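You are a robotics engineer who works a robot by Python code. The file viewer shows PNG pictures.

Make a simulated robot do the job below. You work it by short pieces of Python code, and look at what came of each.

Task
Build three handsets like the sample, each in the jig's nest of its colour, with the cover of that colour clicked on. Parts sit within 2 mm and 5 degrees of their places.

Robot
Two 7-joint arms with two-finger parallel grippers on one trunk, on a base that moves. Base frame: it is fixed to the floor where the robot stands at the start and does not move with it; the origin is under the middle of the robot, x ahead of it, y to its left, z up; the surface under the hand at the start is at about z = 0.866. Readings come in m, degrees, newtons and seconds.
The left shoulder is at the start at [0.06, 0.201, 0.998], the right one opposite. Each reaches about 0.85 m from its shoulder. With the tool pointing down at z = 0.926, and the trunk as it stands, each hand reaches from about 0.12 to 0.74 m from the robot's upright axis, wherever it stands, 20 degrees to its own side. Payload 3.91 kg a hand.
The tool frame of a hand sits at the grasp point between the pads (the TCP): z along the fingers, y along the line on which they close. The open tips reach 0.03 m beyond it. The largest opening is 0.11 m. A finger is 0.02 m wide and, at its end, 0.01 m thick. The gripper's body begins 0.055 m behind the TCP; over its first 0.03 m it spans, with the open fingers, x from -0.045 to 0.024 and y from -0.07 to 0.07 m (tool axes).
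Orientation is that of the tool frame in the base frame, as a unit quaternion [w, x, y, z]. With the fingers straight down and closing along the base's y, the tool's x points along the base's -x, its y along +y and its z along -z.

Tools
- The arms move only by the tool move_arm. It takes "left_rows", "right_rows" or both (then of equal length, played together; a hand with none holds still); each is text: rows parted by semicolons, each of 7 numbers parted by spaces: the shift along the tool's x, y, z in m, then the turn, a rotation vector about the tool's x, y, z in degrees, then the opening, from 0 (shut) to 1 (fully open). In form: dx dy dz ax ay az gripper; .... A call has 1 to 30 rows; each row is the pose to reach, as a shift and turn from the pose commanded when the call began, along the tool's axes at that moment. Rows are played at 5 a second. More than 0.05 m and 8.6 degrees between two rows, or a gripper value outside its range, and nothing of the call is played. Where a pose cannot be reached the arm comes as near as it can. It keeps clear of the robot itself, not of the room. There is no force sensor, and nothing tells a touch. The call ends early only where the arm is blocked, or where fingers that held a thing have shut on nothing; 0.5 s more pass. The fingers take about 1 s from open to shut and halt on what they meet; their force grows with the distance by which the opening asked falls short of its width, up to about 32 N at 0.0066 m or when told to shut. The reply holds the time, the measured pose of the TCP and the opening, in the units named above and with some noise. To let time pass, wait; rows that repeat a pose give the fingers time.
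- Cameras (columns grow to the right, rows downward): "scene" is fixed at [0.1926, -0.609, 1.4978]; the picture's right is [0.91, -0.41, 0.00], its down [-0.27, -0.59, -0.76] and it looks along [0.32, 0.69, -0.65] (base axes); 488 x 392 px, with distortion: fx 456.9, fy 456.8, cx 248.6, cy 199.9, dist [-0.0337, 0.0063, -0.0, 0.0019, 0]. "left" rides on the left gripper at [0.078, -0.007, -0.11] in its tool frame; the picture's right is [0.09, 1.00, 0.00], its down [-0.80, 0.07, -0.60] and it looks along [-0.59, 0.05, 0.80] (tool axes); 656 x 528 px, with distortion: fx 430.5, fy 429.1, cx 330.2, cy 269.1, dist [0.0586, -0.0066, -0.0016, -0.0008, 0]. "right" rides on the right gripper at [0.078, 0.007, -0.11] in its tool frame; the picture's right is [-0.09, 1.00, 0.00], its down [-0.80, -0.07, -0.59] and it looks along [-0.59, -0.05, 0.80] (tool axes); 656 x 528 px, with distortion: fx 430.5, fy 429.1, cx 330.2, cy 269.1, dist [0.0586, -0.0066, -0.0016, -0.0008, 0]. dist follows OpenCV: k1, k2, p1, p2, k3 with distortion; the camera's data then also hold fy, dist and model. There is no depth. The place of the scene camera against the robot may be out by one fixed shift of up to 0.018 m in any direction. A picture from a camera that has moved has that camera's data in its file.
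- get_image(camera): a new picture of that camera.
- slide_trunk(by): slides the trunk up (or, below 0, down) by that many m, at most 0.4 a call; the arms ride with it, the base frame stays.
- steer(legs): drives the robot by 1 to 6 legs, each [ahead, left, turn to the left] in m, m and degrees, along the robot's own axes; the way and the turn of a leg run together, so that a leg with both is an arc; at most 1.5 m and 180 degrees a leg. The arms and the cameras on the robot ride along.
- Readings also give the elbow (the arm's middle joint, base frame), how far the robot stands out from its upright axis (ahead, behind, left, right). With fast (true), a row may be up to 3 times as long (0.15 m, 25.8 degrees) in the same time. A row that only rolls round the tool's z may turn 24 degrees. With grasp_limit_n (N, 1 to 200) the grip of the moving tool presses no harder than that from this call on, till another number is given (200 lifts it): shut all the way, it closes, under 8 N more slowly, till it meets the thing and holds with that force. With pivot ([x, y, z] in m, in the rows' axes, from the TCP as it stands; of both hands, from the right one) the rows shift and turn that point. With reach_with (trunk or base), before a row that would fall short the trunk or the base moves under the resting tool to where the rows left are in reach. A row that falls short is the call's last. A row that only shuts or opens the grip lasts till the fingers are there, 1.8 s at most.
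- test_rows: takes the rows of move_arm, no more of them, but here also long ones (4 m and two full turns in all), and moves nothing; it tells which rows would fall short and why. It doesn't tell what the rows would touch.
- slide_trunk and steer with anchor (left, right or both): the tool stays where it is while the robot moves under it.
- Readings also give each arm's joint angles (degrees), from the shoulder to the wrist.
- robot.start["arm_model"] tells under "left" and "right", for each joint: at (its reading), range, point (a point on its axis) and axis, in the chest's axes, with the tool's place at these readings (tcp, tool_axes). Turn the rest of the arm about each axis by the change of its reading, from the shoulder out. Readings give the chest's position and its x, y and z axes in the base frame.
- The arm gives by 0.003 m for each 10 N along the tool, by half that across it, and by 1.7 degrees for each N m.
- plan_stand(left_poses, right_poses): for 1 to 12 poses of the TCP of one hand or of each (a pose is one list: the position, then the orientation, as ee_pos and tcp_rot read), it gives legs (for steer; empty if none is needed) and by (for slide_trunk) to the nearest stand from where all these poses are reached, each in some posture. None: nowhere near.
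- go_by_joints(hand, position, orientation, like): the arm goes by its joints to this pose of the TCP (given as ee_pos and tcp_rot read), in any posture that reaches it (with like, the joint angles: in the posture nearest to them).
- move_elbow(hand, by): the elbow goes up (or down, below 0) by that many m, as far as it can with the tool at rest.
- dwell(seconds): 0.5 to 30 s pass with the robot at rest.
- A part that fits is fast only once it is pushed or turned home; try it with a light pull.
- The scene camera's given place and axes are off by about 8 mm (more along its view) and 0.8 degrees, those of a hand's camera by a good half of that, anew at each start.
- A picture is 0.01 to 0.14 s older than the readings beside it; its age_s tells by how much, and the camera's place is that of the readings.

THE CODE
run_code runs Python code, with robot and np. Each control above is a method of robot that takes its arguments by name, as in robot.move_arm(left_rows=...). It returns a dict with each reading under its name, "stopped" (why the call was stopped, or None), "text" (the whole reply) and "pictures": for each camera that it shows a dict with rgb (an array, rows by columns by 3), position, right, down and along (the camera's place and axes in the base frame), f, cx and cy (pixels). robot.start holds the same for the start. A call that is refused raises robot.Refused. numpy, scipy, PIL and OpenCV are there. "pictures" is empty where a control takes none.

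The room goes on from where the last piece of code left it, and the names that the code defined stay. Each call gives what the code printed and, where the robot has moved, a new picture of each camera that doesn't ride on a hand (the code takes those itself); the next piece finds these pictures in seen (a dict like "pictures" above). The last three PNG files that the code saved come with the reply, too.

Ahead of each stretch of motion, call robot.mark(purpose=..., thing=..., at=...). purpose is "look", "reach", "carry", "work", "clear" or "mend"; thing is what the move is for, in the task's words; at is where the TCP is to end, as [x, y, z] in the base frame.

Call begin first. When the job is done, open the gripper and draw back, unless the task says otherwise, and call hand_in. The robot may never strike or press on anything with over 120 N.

Request:
begin()

```text
The code runs in /workdir/runs/start0.
t: 0.0
left_ee_pos: [0.3865, 0.2224, 1.1276]
left_tcp_rot: [-0.001, 0.0, 1.0, -0.001]
left_grip_width: 0.1102
left_joint angles: [-13.6, 4.6, 3.0, 88.2, -19.5, 93.0, 16.6]
left_elbow: [0.0835, 0.3103, 1.3184]
right_ee_pos: [0.3689, -0.0803, 1.184]
right_tcp_rot: [0.0, 0.001, 1.0, 0.0]
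right_grip_width: 0.11
right_joint angles: [-38.2, 14.0, 0.9, 76.3, -16.0, 102.2, 37.3]
right_elbow: [0.1271, -0.2653, 1.3211]
trunk travel left (down, up): [-0.442, 0.148]
robot x, y, heading: [-0.0027, -0.0021, -0.0]
stands out: [0.433, 0.287, 0.382, 0.344]
chest position: [0.0009, -0.0005, 0.9974]
chest axes: [[1.0, 0.0, -0.0013], [0.0, 1.0, -0.0003], [0.0013, 0.0003, 1.0]]
at 0 s; pictures: scene
```

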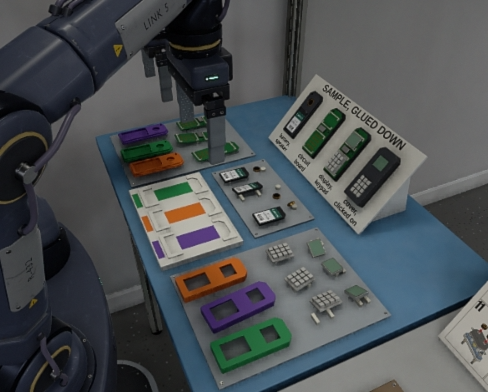

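```python
from PIL import Image
import cv2, json
print(robot.start.keys())
print(robot.start['arm_model'])
def save(p,name,s=1):
    im=Image.fromarray(p['rgb'])
    if s!=1: im=im.resize((int(im.width*s),int(im.height*s)),Image.LANCZOS)
    im.save(name)
P={}
for c in ['scene','left','right']:
    r=robot.get_image(camera=c)
    P[c]=r['pictures'][c]
    print({k:v for k,v in P[c].items() if k!='rgb'})
    save(P[c],c+'.png',3 if c=='scene' else 2)
```

```text
dict_keys(['stopped', 'text', 't', 'left_ee_pos', 'left_tcp_rot', 'left_grip_width', 'left_joint angles', 'left_elbow', 'right_ee_pos', 'right_tcp_rot', 'right_grip_width', 'right_joint angles', 'right_elbow', 'trunk travel left (down, up)', 'robot x, y, heading', 'stands out', 'chest position', 'chest axes', 'pictures', 'arm_model'])
{'left': {'at': [-13.63, 4.62, 3.03, 88.17, -19.46, 93.0, 16.63], 'range': [[-129.0, 129.0], [-84.0, 118.0], [-147.0, 147.0], [2.0, 152.0], [-164.0, 164.0], [-115.0, 115.0], [-172.0, 172.0]], 'point': [[0.0589, 0.146, -0.1508], [0.0587, 0.2011, 0.0004], [0.0665, 0.2339, 0.096], [0.0848, 0.3105, 0.3191], [0.1803, 0.282, 0.3245], [0.3833, 0.2214, 0.3359], [0.3834, 0.2214, 0.2659]], 'axis': [[-0.0012, 0.3426, 0.9395], [0.2361, 0.913, -0.3327], [-0.077, -0.3237, -0.943], [0.287, 0.8986, -0.3319], [-0.9568, 0.2857, -0.0537], [0.2861, 0.9582, 0.0008], [-0.0016, -0.0003, 1.0]], 'slides': [False, False, False, False, False, False, False], 'tcp': [0.3836, 0.2214, 0.1309], 'tool_axes': [[-1.0, -0.0001, -0.0016], [-0.0001, 1.0, 0.0003], [0.0016, 0.0003, -1.0]]}, 'right': {'at': [-38.17, 13.98, 0.87, 76.25, -16.04, 102.22, 37.34], 'range': [[-129.0, 129.0], [-84.0, 118.0], [-147.0, 147.0], [2.0, 152.0], [-164.0, 164.0], [-115.0, 115.0], [-172.0, 172.0]], 'point': [[0.0589, -0.1465, -0.1509], [0.0587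, -0.2017, 0.0002], [0.0779, -0.2213, 0.0979], [0.1225, -0.2669, 0.3257], [0.2001, -0.2077, 0.347], [0.3649, -0.082, 0.3922], [0.365, -0.082, 0.3222]], 'axis': [[0.0012, 0.3432, -0.9393], [-0.6184, 0.7384, 0.269], [0.1887, -0.1928, 0.9629], [-0.6298, 0.7286, 0.2693], [0.7767, 0.5926, 0.2132], [-0.6065, 0.7951, -0.0007], [0.0017, 0.0004, -1.0]], 'slides': [False, False, False, False, False, False, False], 'tcp': [0.3652, -0.0819, 0.1872], 'tool_axes': [[-1.0, 0.0001, -0.0017], [0.0001, 1.0, 0.0004], [0.0017, 0.0004, -1.0]]}}
{'position': array([ 0.1926, -0.609 ,  1.4978]), 'right': array([ 0.9099, -0.4148,  0.    ]), 'down': array([-0.2679, -0.5875, -0.7636]), 'along': array([ 0.3168,  0.6948, -0.6457]), 'f': 456.9, 'cx': 248.6, 'cy': 199.9, 'fy': 456.8, 'dist': array([-0.0337,  0.0063, -0.    ,  0.0019,  0.    ]), 'model': 'radial', 'age_s': 0.07}
{'position': array([0.3083, 0.2146, 1.2379]), 'right': array([-0.0886,  0.9961,  0.001 ]), 'down': array([0.8017, 0.0707, 0.5936]), 'along': array([ 0.5912,  0.0533, -0.8048]), 'f': 430.5, 'cx': 330.2, 'cy': 269.1, 'fy': 429.1, 'dist': array([ 0.0586, -0.0066, -0.0016, -0.0008,  0.    ]), 'model': 'radial', 'age_s': 0.047}
{'position': array([ 0.2918, -0.0739,  1.2933]), 'right': array([ 8.690e-02,  9.962e-01, -9.000e-04]), 'down': array([ 0.8022, -0.0694,  0.5931]), 'along': array([ 0.5908, -0.0523, -0.8051]), 'f': 430.5, 'cx': 330.2, 'cy': 269.1, 'fy': 429.1, 'dist': array([ 0.0586, -0.0066, -0.0016, -0.0008,  0.    ]), 'model': 'radial', 'age_s': 0.041}
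at 0 s; pictures: scene.png, left.png, right.png
```

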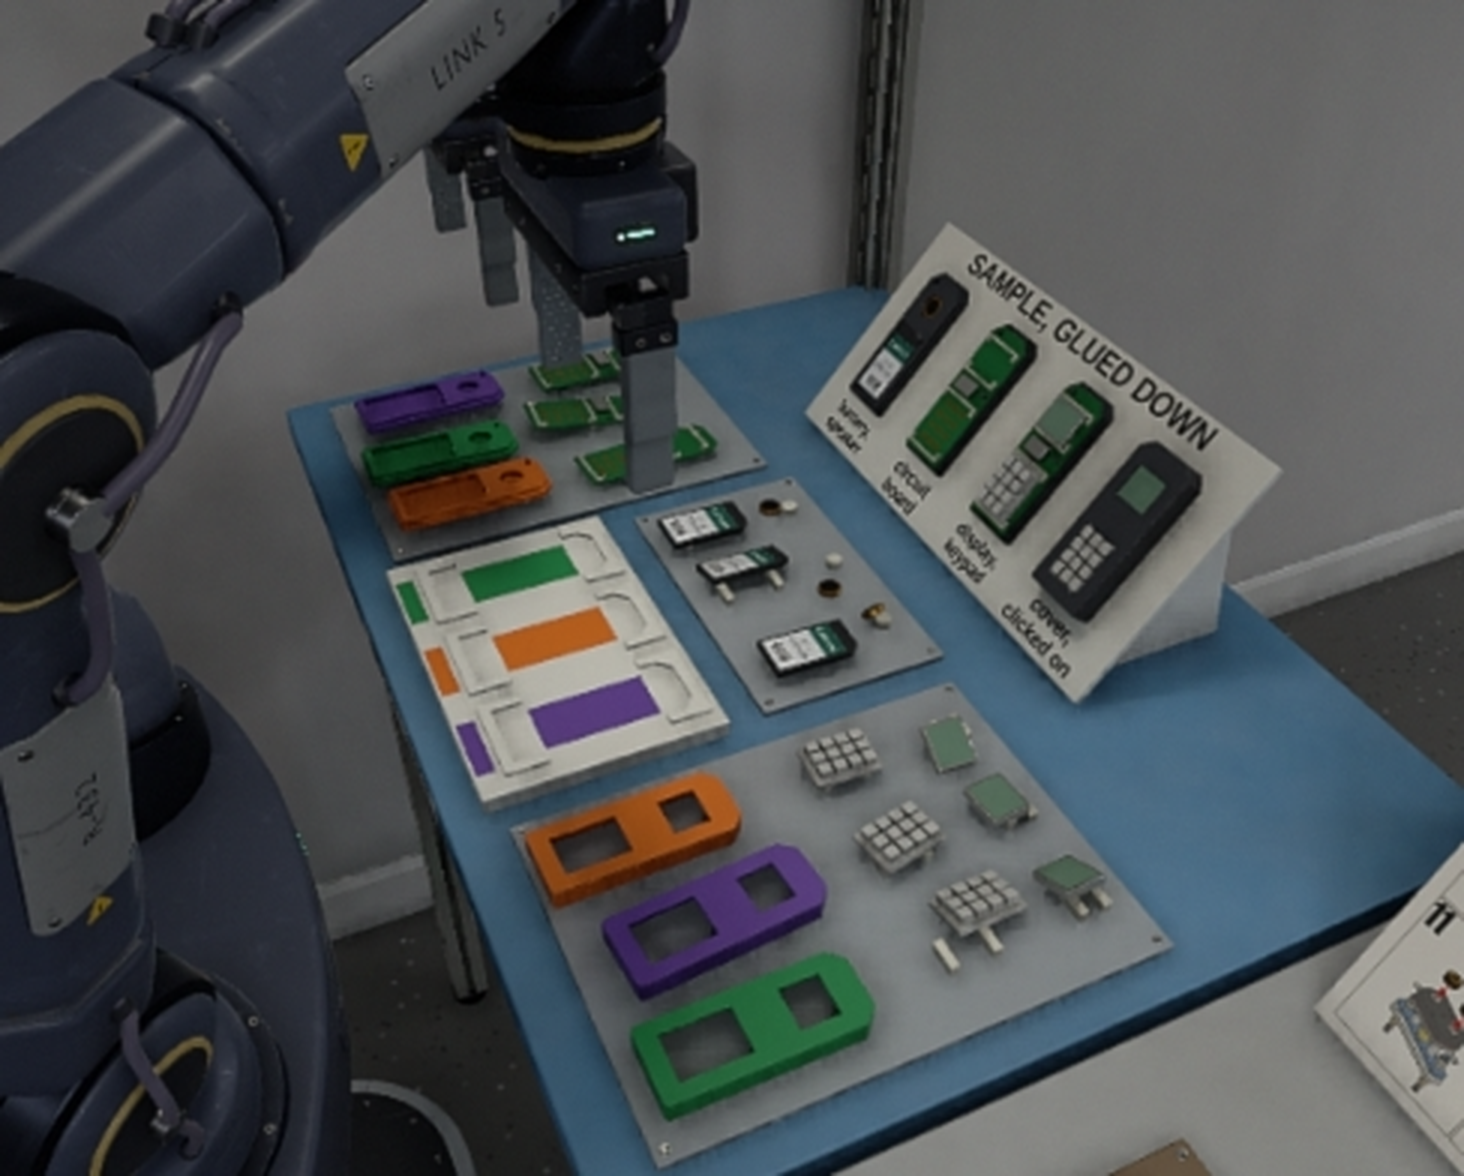

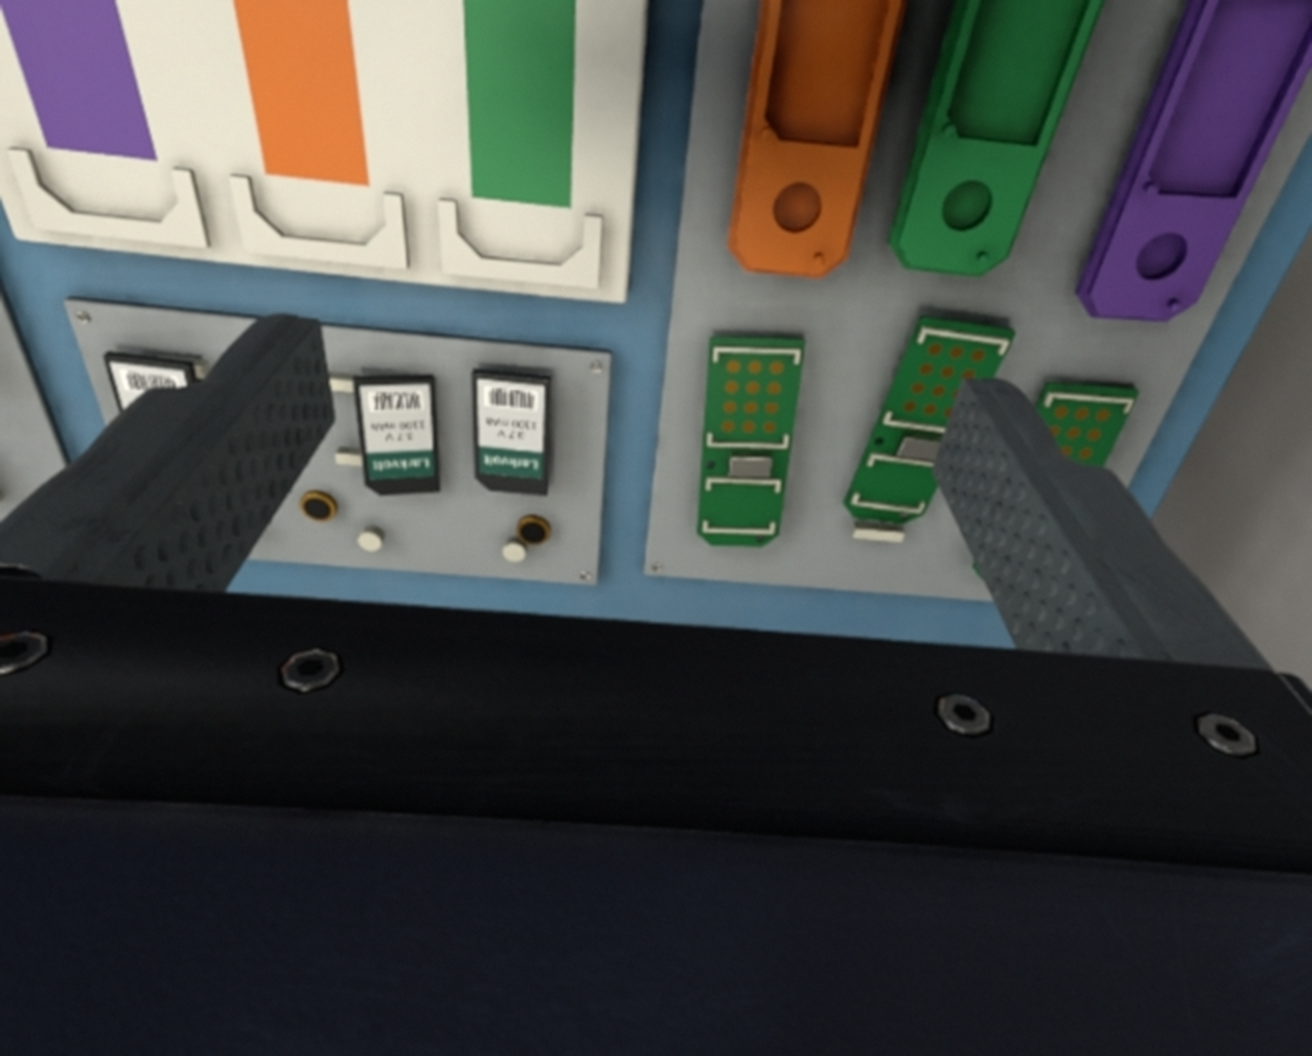

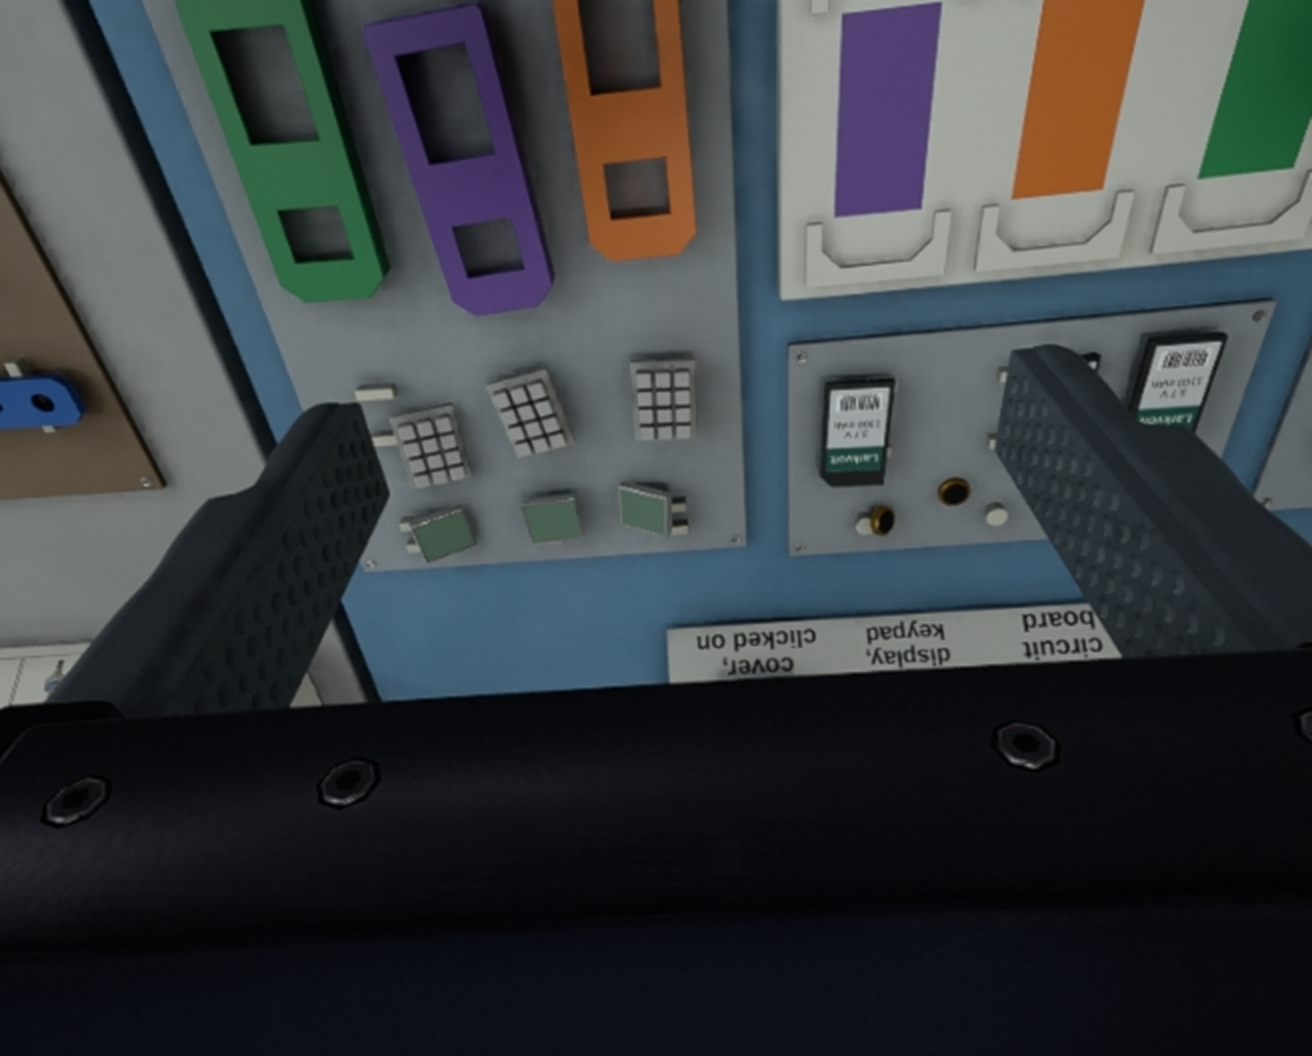

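```python
def grab(c,n=6):
    ps=[robot.get_image(camera=c)['pictures'][c] for _ in range(n)]
    p=dict(ps[-1]); p['rgb']=np.clip(np.mean([q['rgb'].astype(float) for q in ps],0)+.5,0,255).astype(np.uint8)
    for k in ['position','right','down','along']: p[k]=np.mean([q[k] for q in ps],0)
    return p
def crop(p,box,name,s=6,gain=1.0,grid=True):
    x0,y0,x1,y1=[int(v) for v in box]
    a=np.clip(p['rgb'][y0:y1,x0:x1].astype(float)*gain,0,255).astype(np.uint8)
    a=cv2.resize(a,None,fx=s,fy=s,interpolation=cv2.INTER_CUBIC)
    if grid:
        for x in range((x0//10+1)*10,x1,10):
            X=int((x-x0+.5)*s); cv2.line(a,(X,0),(X,8),(255,255,0),1); cv2.putText(a,str(x),(X-12,20),0,.35,(255,255,0),1)
        for y in range((y0//10+1)*10,y1,10):
            Y=int((y-y0+.5)*s); cv2.line(a,(0,Y),(8,Y),(255,255,0),1); cv2.putText(a,str(y),(10,Y+4),0,.35,(255,255,0),1)
    Image.fromarray(a).save(name)
import time
t0=time.time()
P0={c:grab(c,8) for c in ['scene','left','right']}
print(time.time()-t0)
crop(P0['scene'],(262,68,435,240),'a.png',7,1.3)
crop(P0['scene'],(205,150,325,245),'b.png',10,1.3)
crop(P0['scene'],(255,225,395,335),'c.png',9,1.3)
print(robot.get_image(camera='scene')['text'])
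```

```text
22.545535564422607
taken
at 0 s; pictures: a.png, b.png, c.png
```

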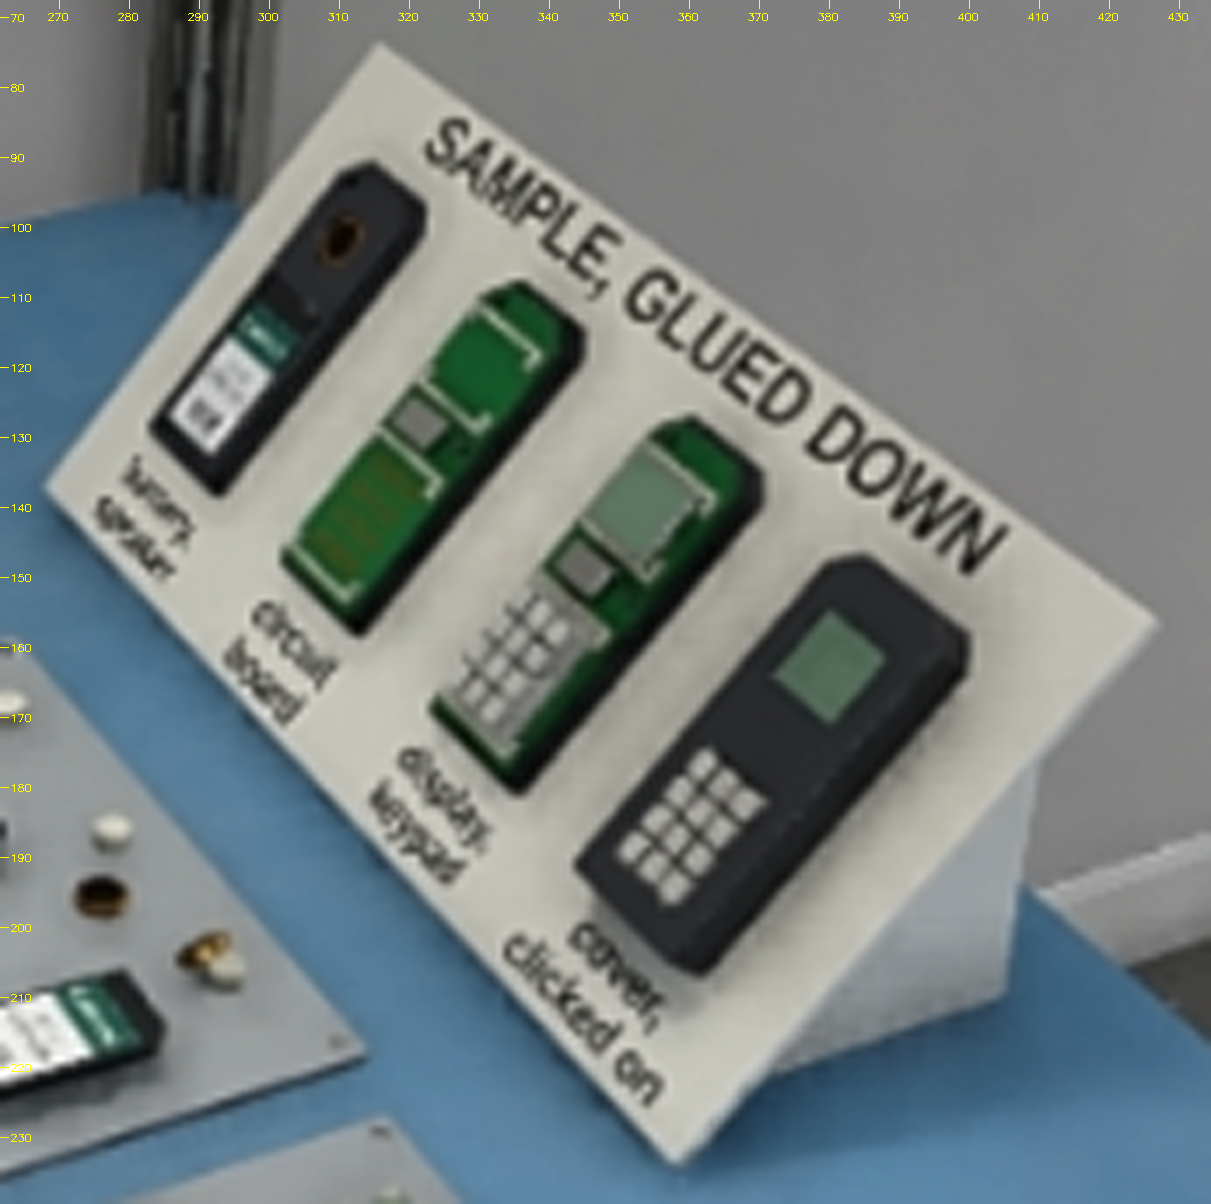

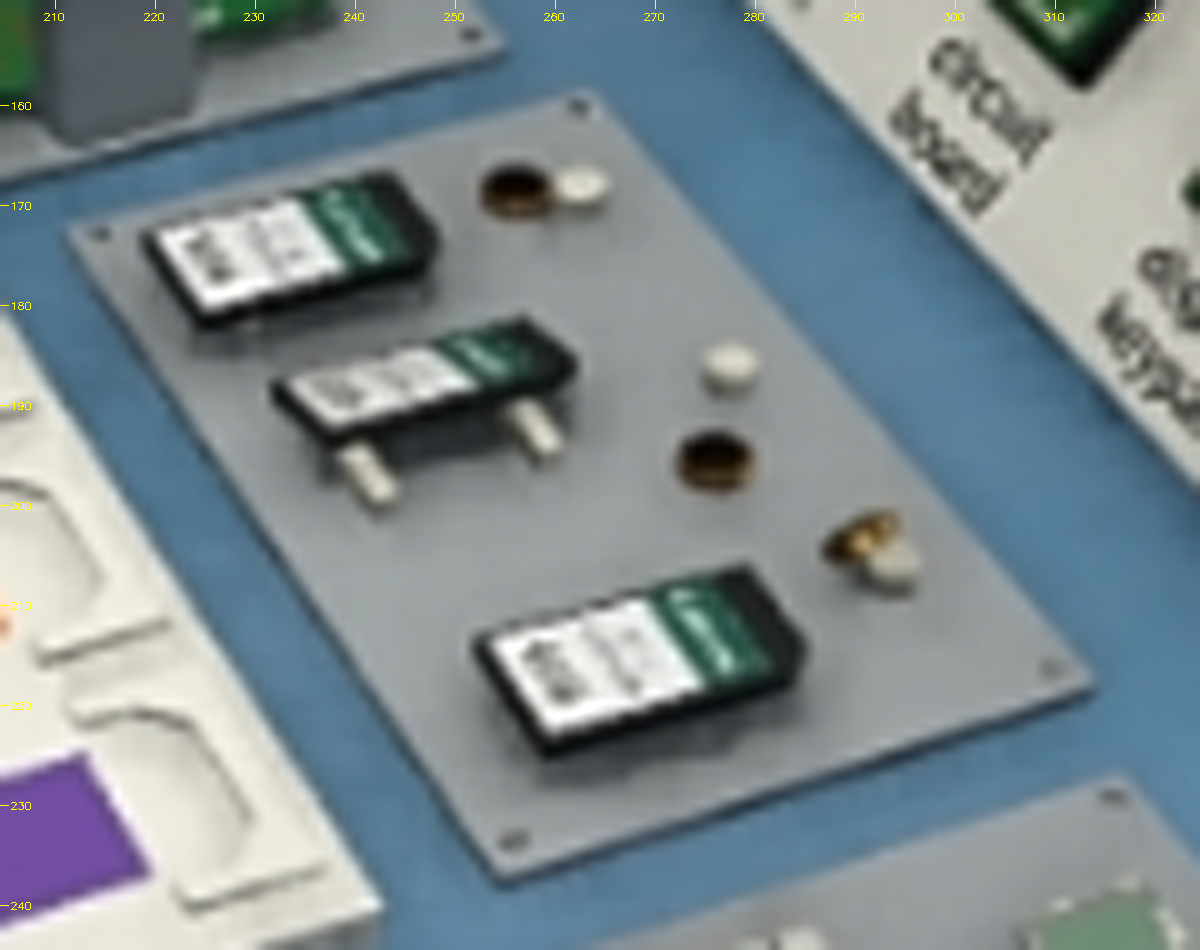

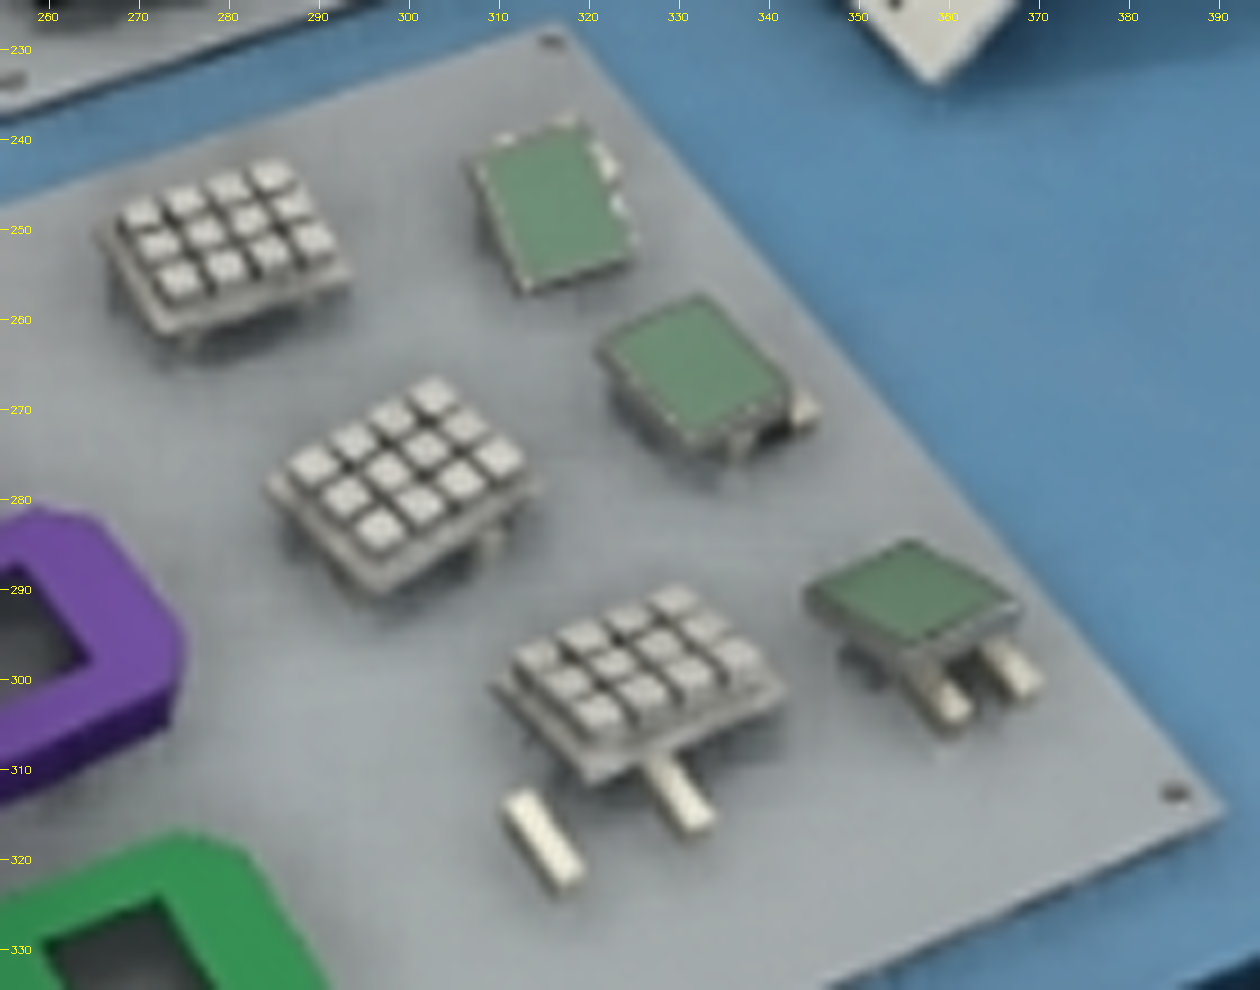

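```python
crop(P0['left'],(330,0,656,300),'a.png',4,1.1)
crop(P0['left'],(20,130,320,310),'b.png',5,1.1)
crop(P0['right'],(165,165,375,295),'c.png',7,1.5)
```

```text
at 0 s; pictures: a.png, b.png, c.png
```

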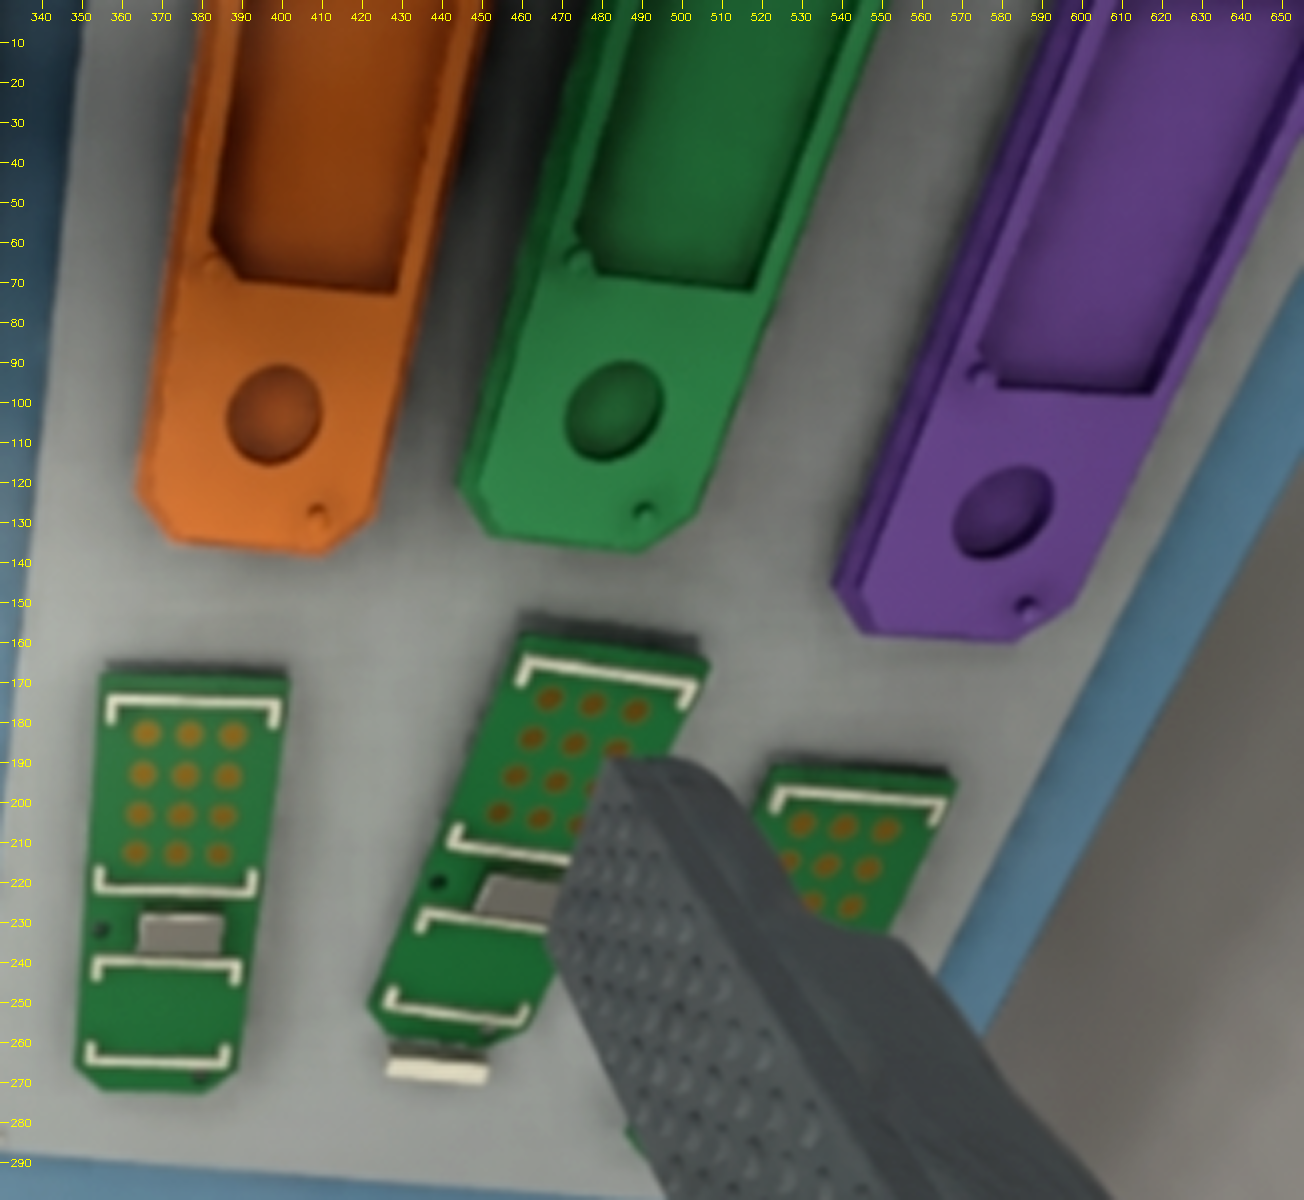

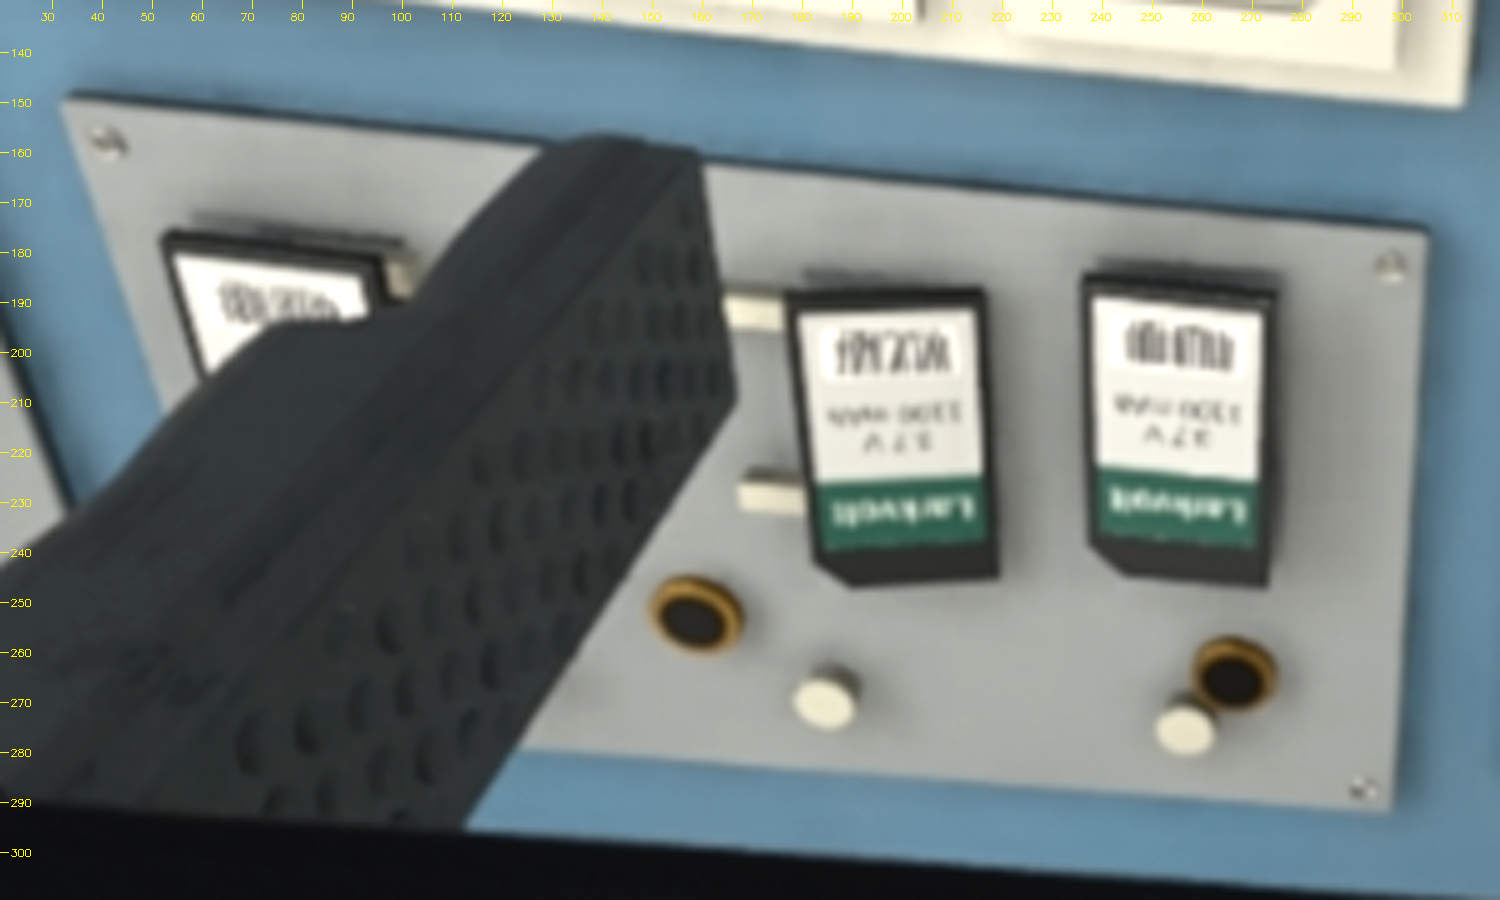

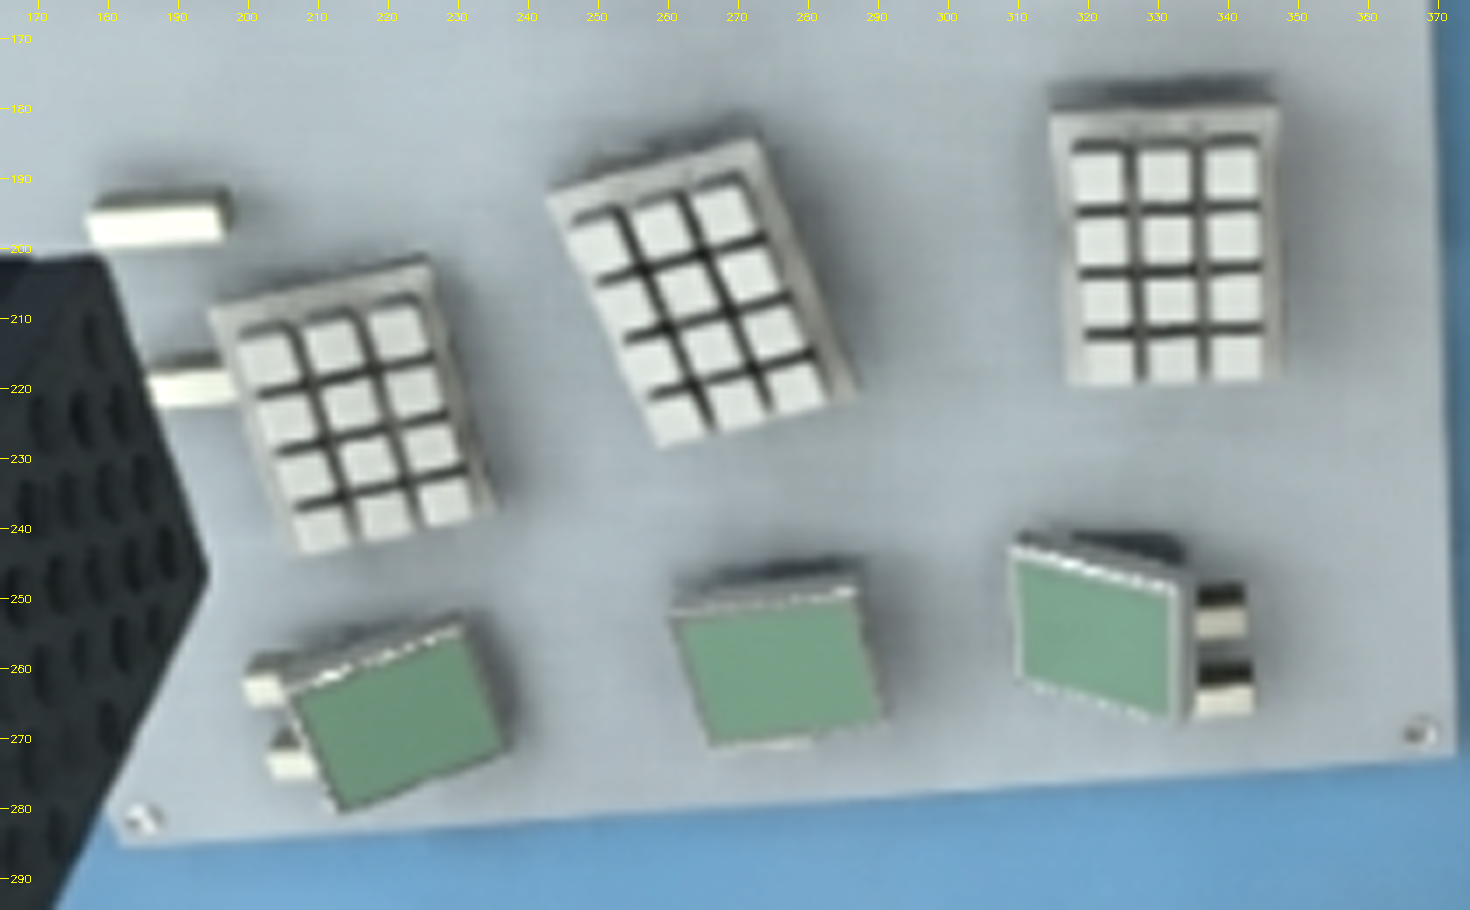

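```python
from scipy.spatial.transform import Rotation as Rot
from scipy.optimize import least_squares
from scipy import ndimage
np.set_printoptions(precision=4,suppress=True,linewidth=160)
def camR(p):
    R=np.array([p['right'],p['down'],p['along']]).T
    u,s,vt=np.linalg.svd(R); return u@vt
def proj_c(p,Xc):
    Xc=np.atleast_2d(Xc); x=Xc[:,0]/Xc[:,2]; y=Xc[:,1]/Xc[:,2]
    k1,k2,p1,p2,k3=p['dist']; r2=x*x+y*y; d=1+k1*r2+k2*r2*r2
    xd=x*d+2*p1*x*y+p2*(r2+2*x*x); yd=y*d+p1*(r2+2*y*y)+2*p2*x*y
    return np.c_[p['f']*xd+p['cx'],p['fy']*yd+p['cy']]
def proj0(p,X):
    return proj_c(p,(np.atleast_2d(X)-p['position'])@camR(p))
def ortho(p,xr,yr,z,res=0.0005,pf=None):
    pf=pf or proj0
    xs=np.arange(xr[1],xr[0],-res); ys=np.arange(yr[1],yr[0],-res)
    Y,X=np.meshgrid(ys,xs)
    uv=pf(p,np.c_[X.ravel(),Y.ravel(),np.full(X.size,z)]).astype(np.float32)
    a=cv2.remap(p['rgb'],uv[:,0].reshape(X.shape),uv[:,1].reshape(X.shape),cv2.INTER_CUBIC)
    st=0.05 if xr[1]-xr[0]>0.25 else 0.01
    for x in np.arange(np.ceil(xr[0]/st)*st,xr[1],st):
        r=int(round((xr[1]-x)/res)); cv2.line(a,(0,r),(10,r),(255,255,0),1); cv2.putText(a,'%.2f'%x,(12,r+4),0,.4,(255,255,0),1)
    for y in np.arange(np.ceil(yr[0]/st)*st,yr[1],st):
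        c=int(round((yr[1]-y)/res)); cv2.line(a,(c,0),(c,10),(255,255,0),1); cv2.putText(a,'%.2f'%y,(c-15,22),0,.4,(255,255,0),1)
    return a
for c,n in zip(['scene','left','right'],'abc'):
    Image.fromarray(ortho(P0[c],(0.25,0.70),(-0.35,0.52),0.866,0.0006)).save(n+'.png')
r=robot.get_image(camera='left'); print(r.keys())
for i in range(4):
    q=robot.get_image(camera='left')['pictures']['left']; print(q['position'],q['along'],q['rgb'][100:102,100,0])
```

```text
dict_keys(['stopped', 'text', 'taken', 'pictures'])
[0.3083 0.2146 1.2379] [ 0.5912  0.0533 -0.8048] [140 133]
[0.3083 0.2146 1.2379] [ 0.5912  0.0533 -0.8048] [145 137]
[0.3083 0.2146 1.2379] [ 0.5912  0.0533 -0.8048] [131 127]
[0.3083 0.2146 1.2379] [ 0.5912  0.0533 -0.8048] [135 127]
at 0 s; pictures: a.png, b.png, c.png
```

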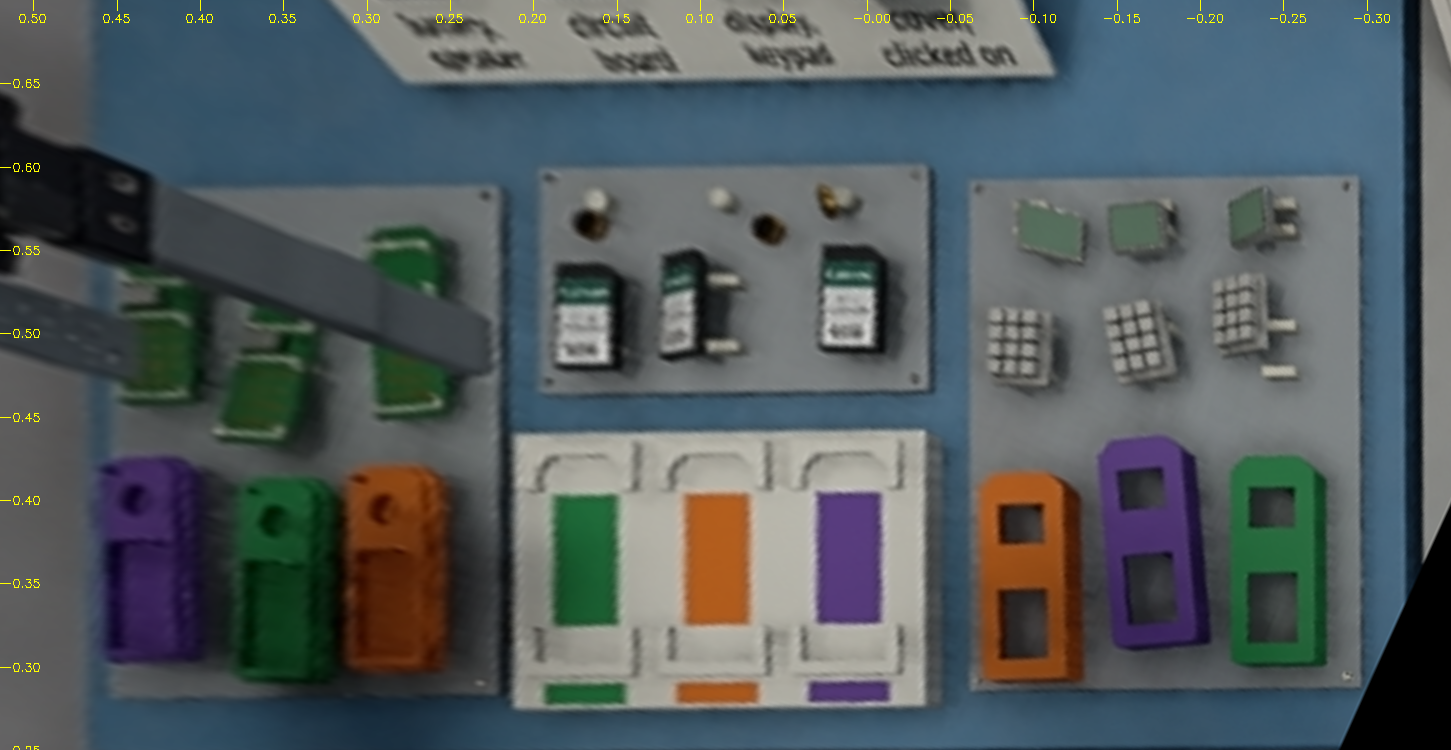

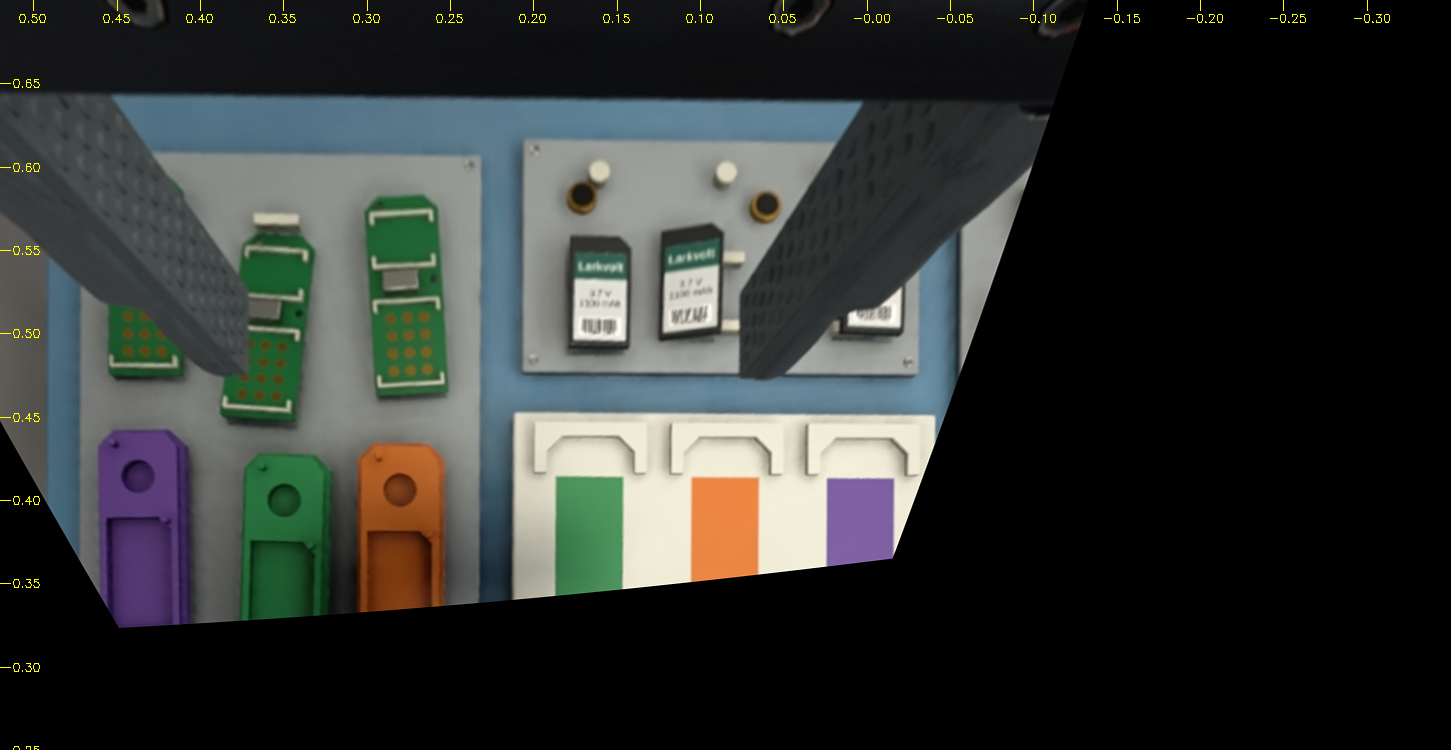

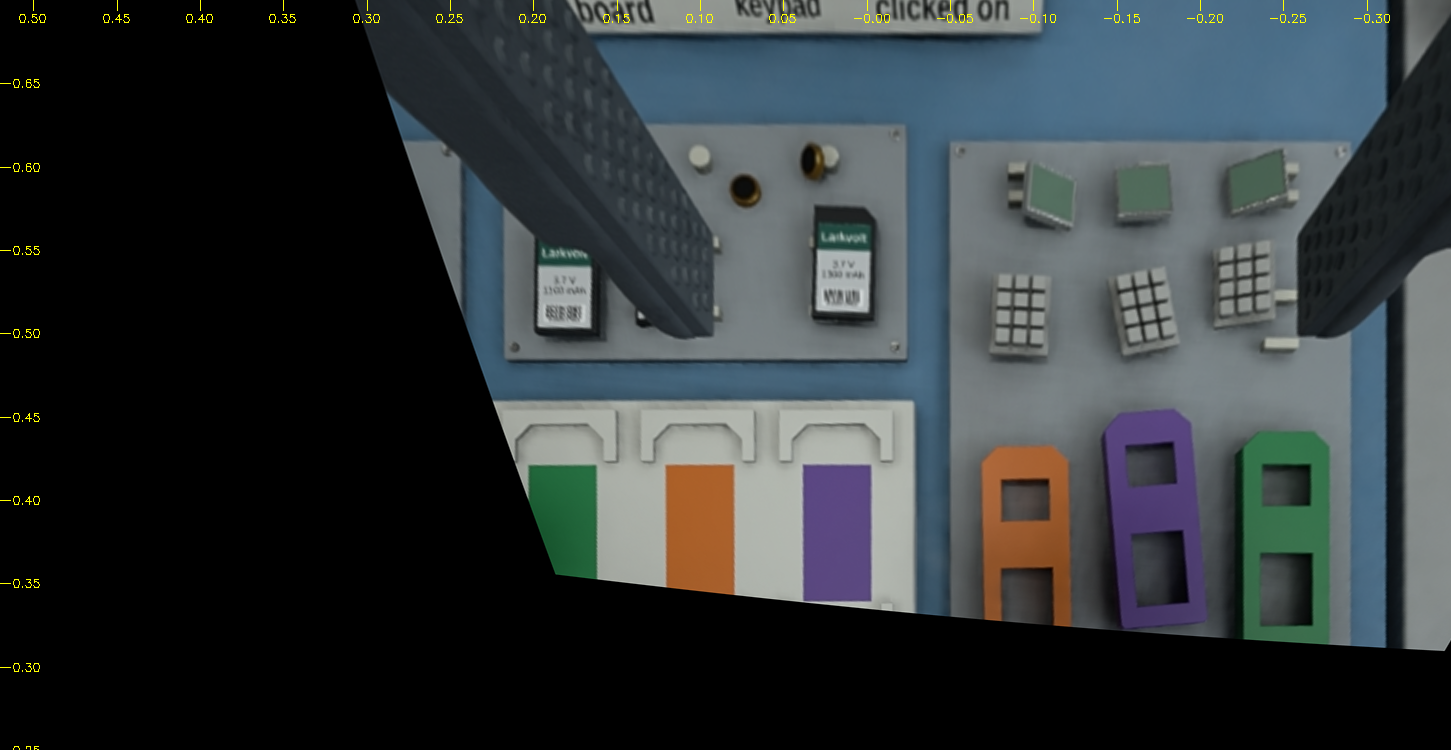

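```python
def qR(q): return Rot.from_quat([q[1],q[2],q[3],q[0]]).as_matrix()
S=robot.start
NOM={}
for h in ['left','right']:
    Rt=qR(S[h+'_tcp_rot']); pt=np.array(S[h+'_ee_pos']); p=P0[h]
    Rc=Rt.T@camR(p); tc=Rt.T@(p['position']-pt)
    print(h,tc,'\n',Rc.T)
    NOM[h]=(Rc,tc)
    pts=np.array([[x,y,z] for y in(-.055,.055) for z in (0.03,0) for x in(.01,-.01)])
    print(np.c_[pts,proj_c(p,(pts-tc)@Rc)])
def gam(p,g=0.55):
    q=dict(p); q['rgb']=(255*(p['rgb']/255.)**g).astype(np.uint8); return q
crop(gam(P0['left']),(0,140,200,320),'a.png',6)
crop(gam(P0['left']),(450,170,656,350),'b.png',6)
crop(gam(P0['scene']),(130,0,250,180),'c.png',6)
```

```text
left [ 0.0784 -0.008  -0.1101] 
 [[ 0.0886  0.9961 -0.0028]
 [-0.8005  0.0695 -0.5953]
 [-0.5928  0.055   0.8035]]
[[  0.01    -0.055    0.03   176.2289 177.02  ]
 [ -0.01    -0.055    0.03   183.1664 226.65  ]
 [  0.01    -0.055    0.     147.0177 220.704 ]
 [ -0.01    -0.055    0.     157.5201 275.1046]
 [  0.01     0.055    0.03   486.3243 201.913 ]
 [ -0.01     0.055    0.03   470.3786 247.8609]
 [  0.01     0.055    0.     515.2278 248.0044]
 [ -0.01     0.055    0.     494.327  297.7474]]
right [ 0.0771  0.0062 -0.1093] 
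 [[-0.0849  0.9964  0.0009]
 [-0.8023 -0.0678 -0.5931]
 [-0.5909 -0.0511  0.8051]]
[[  0.01    -0.055    0.03   175.273  200.1345]
 [ -0.01    -0.055    0.03   191.1129 246.8081]
 [  0.01    -0.055    0.     146.315  246.3174]
 [ -0.01    -0.055    0.     167.1453 296.9746]
 [  0.01     0.055    0.03   488.6206 175.8283]
 [ -0.01     0.055    0.03   481.1412 225.9942]
 [  0.01     0.055    0.     519.258  219.4268]
 [ -0.01     0.055    0.     507.9484 274.5376]]
at 0 s; pictures: a.png, b.png, c.png
```

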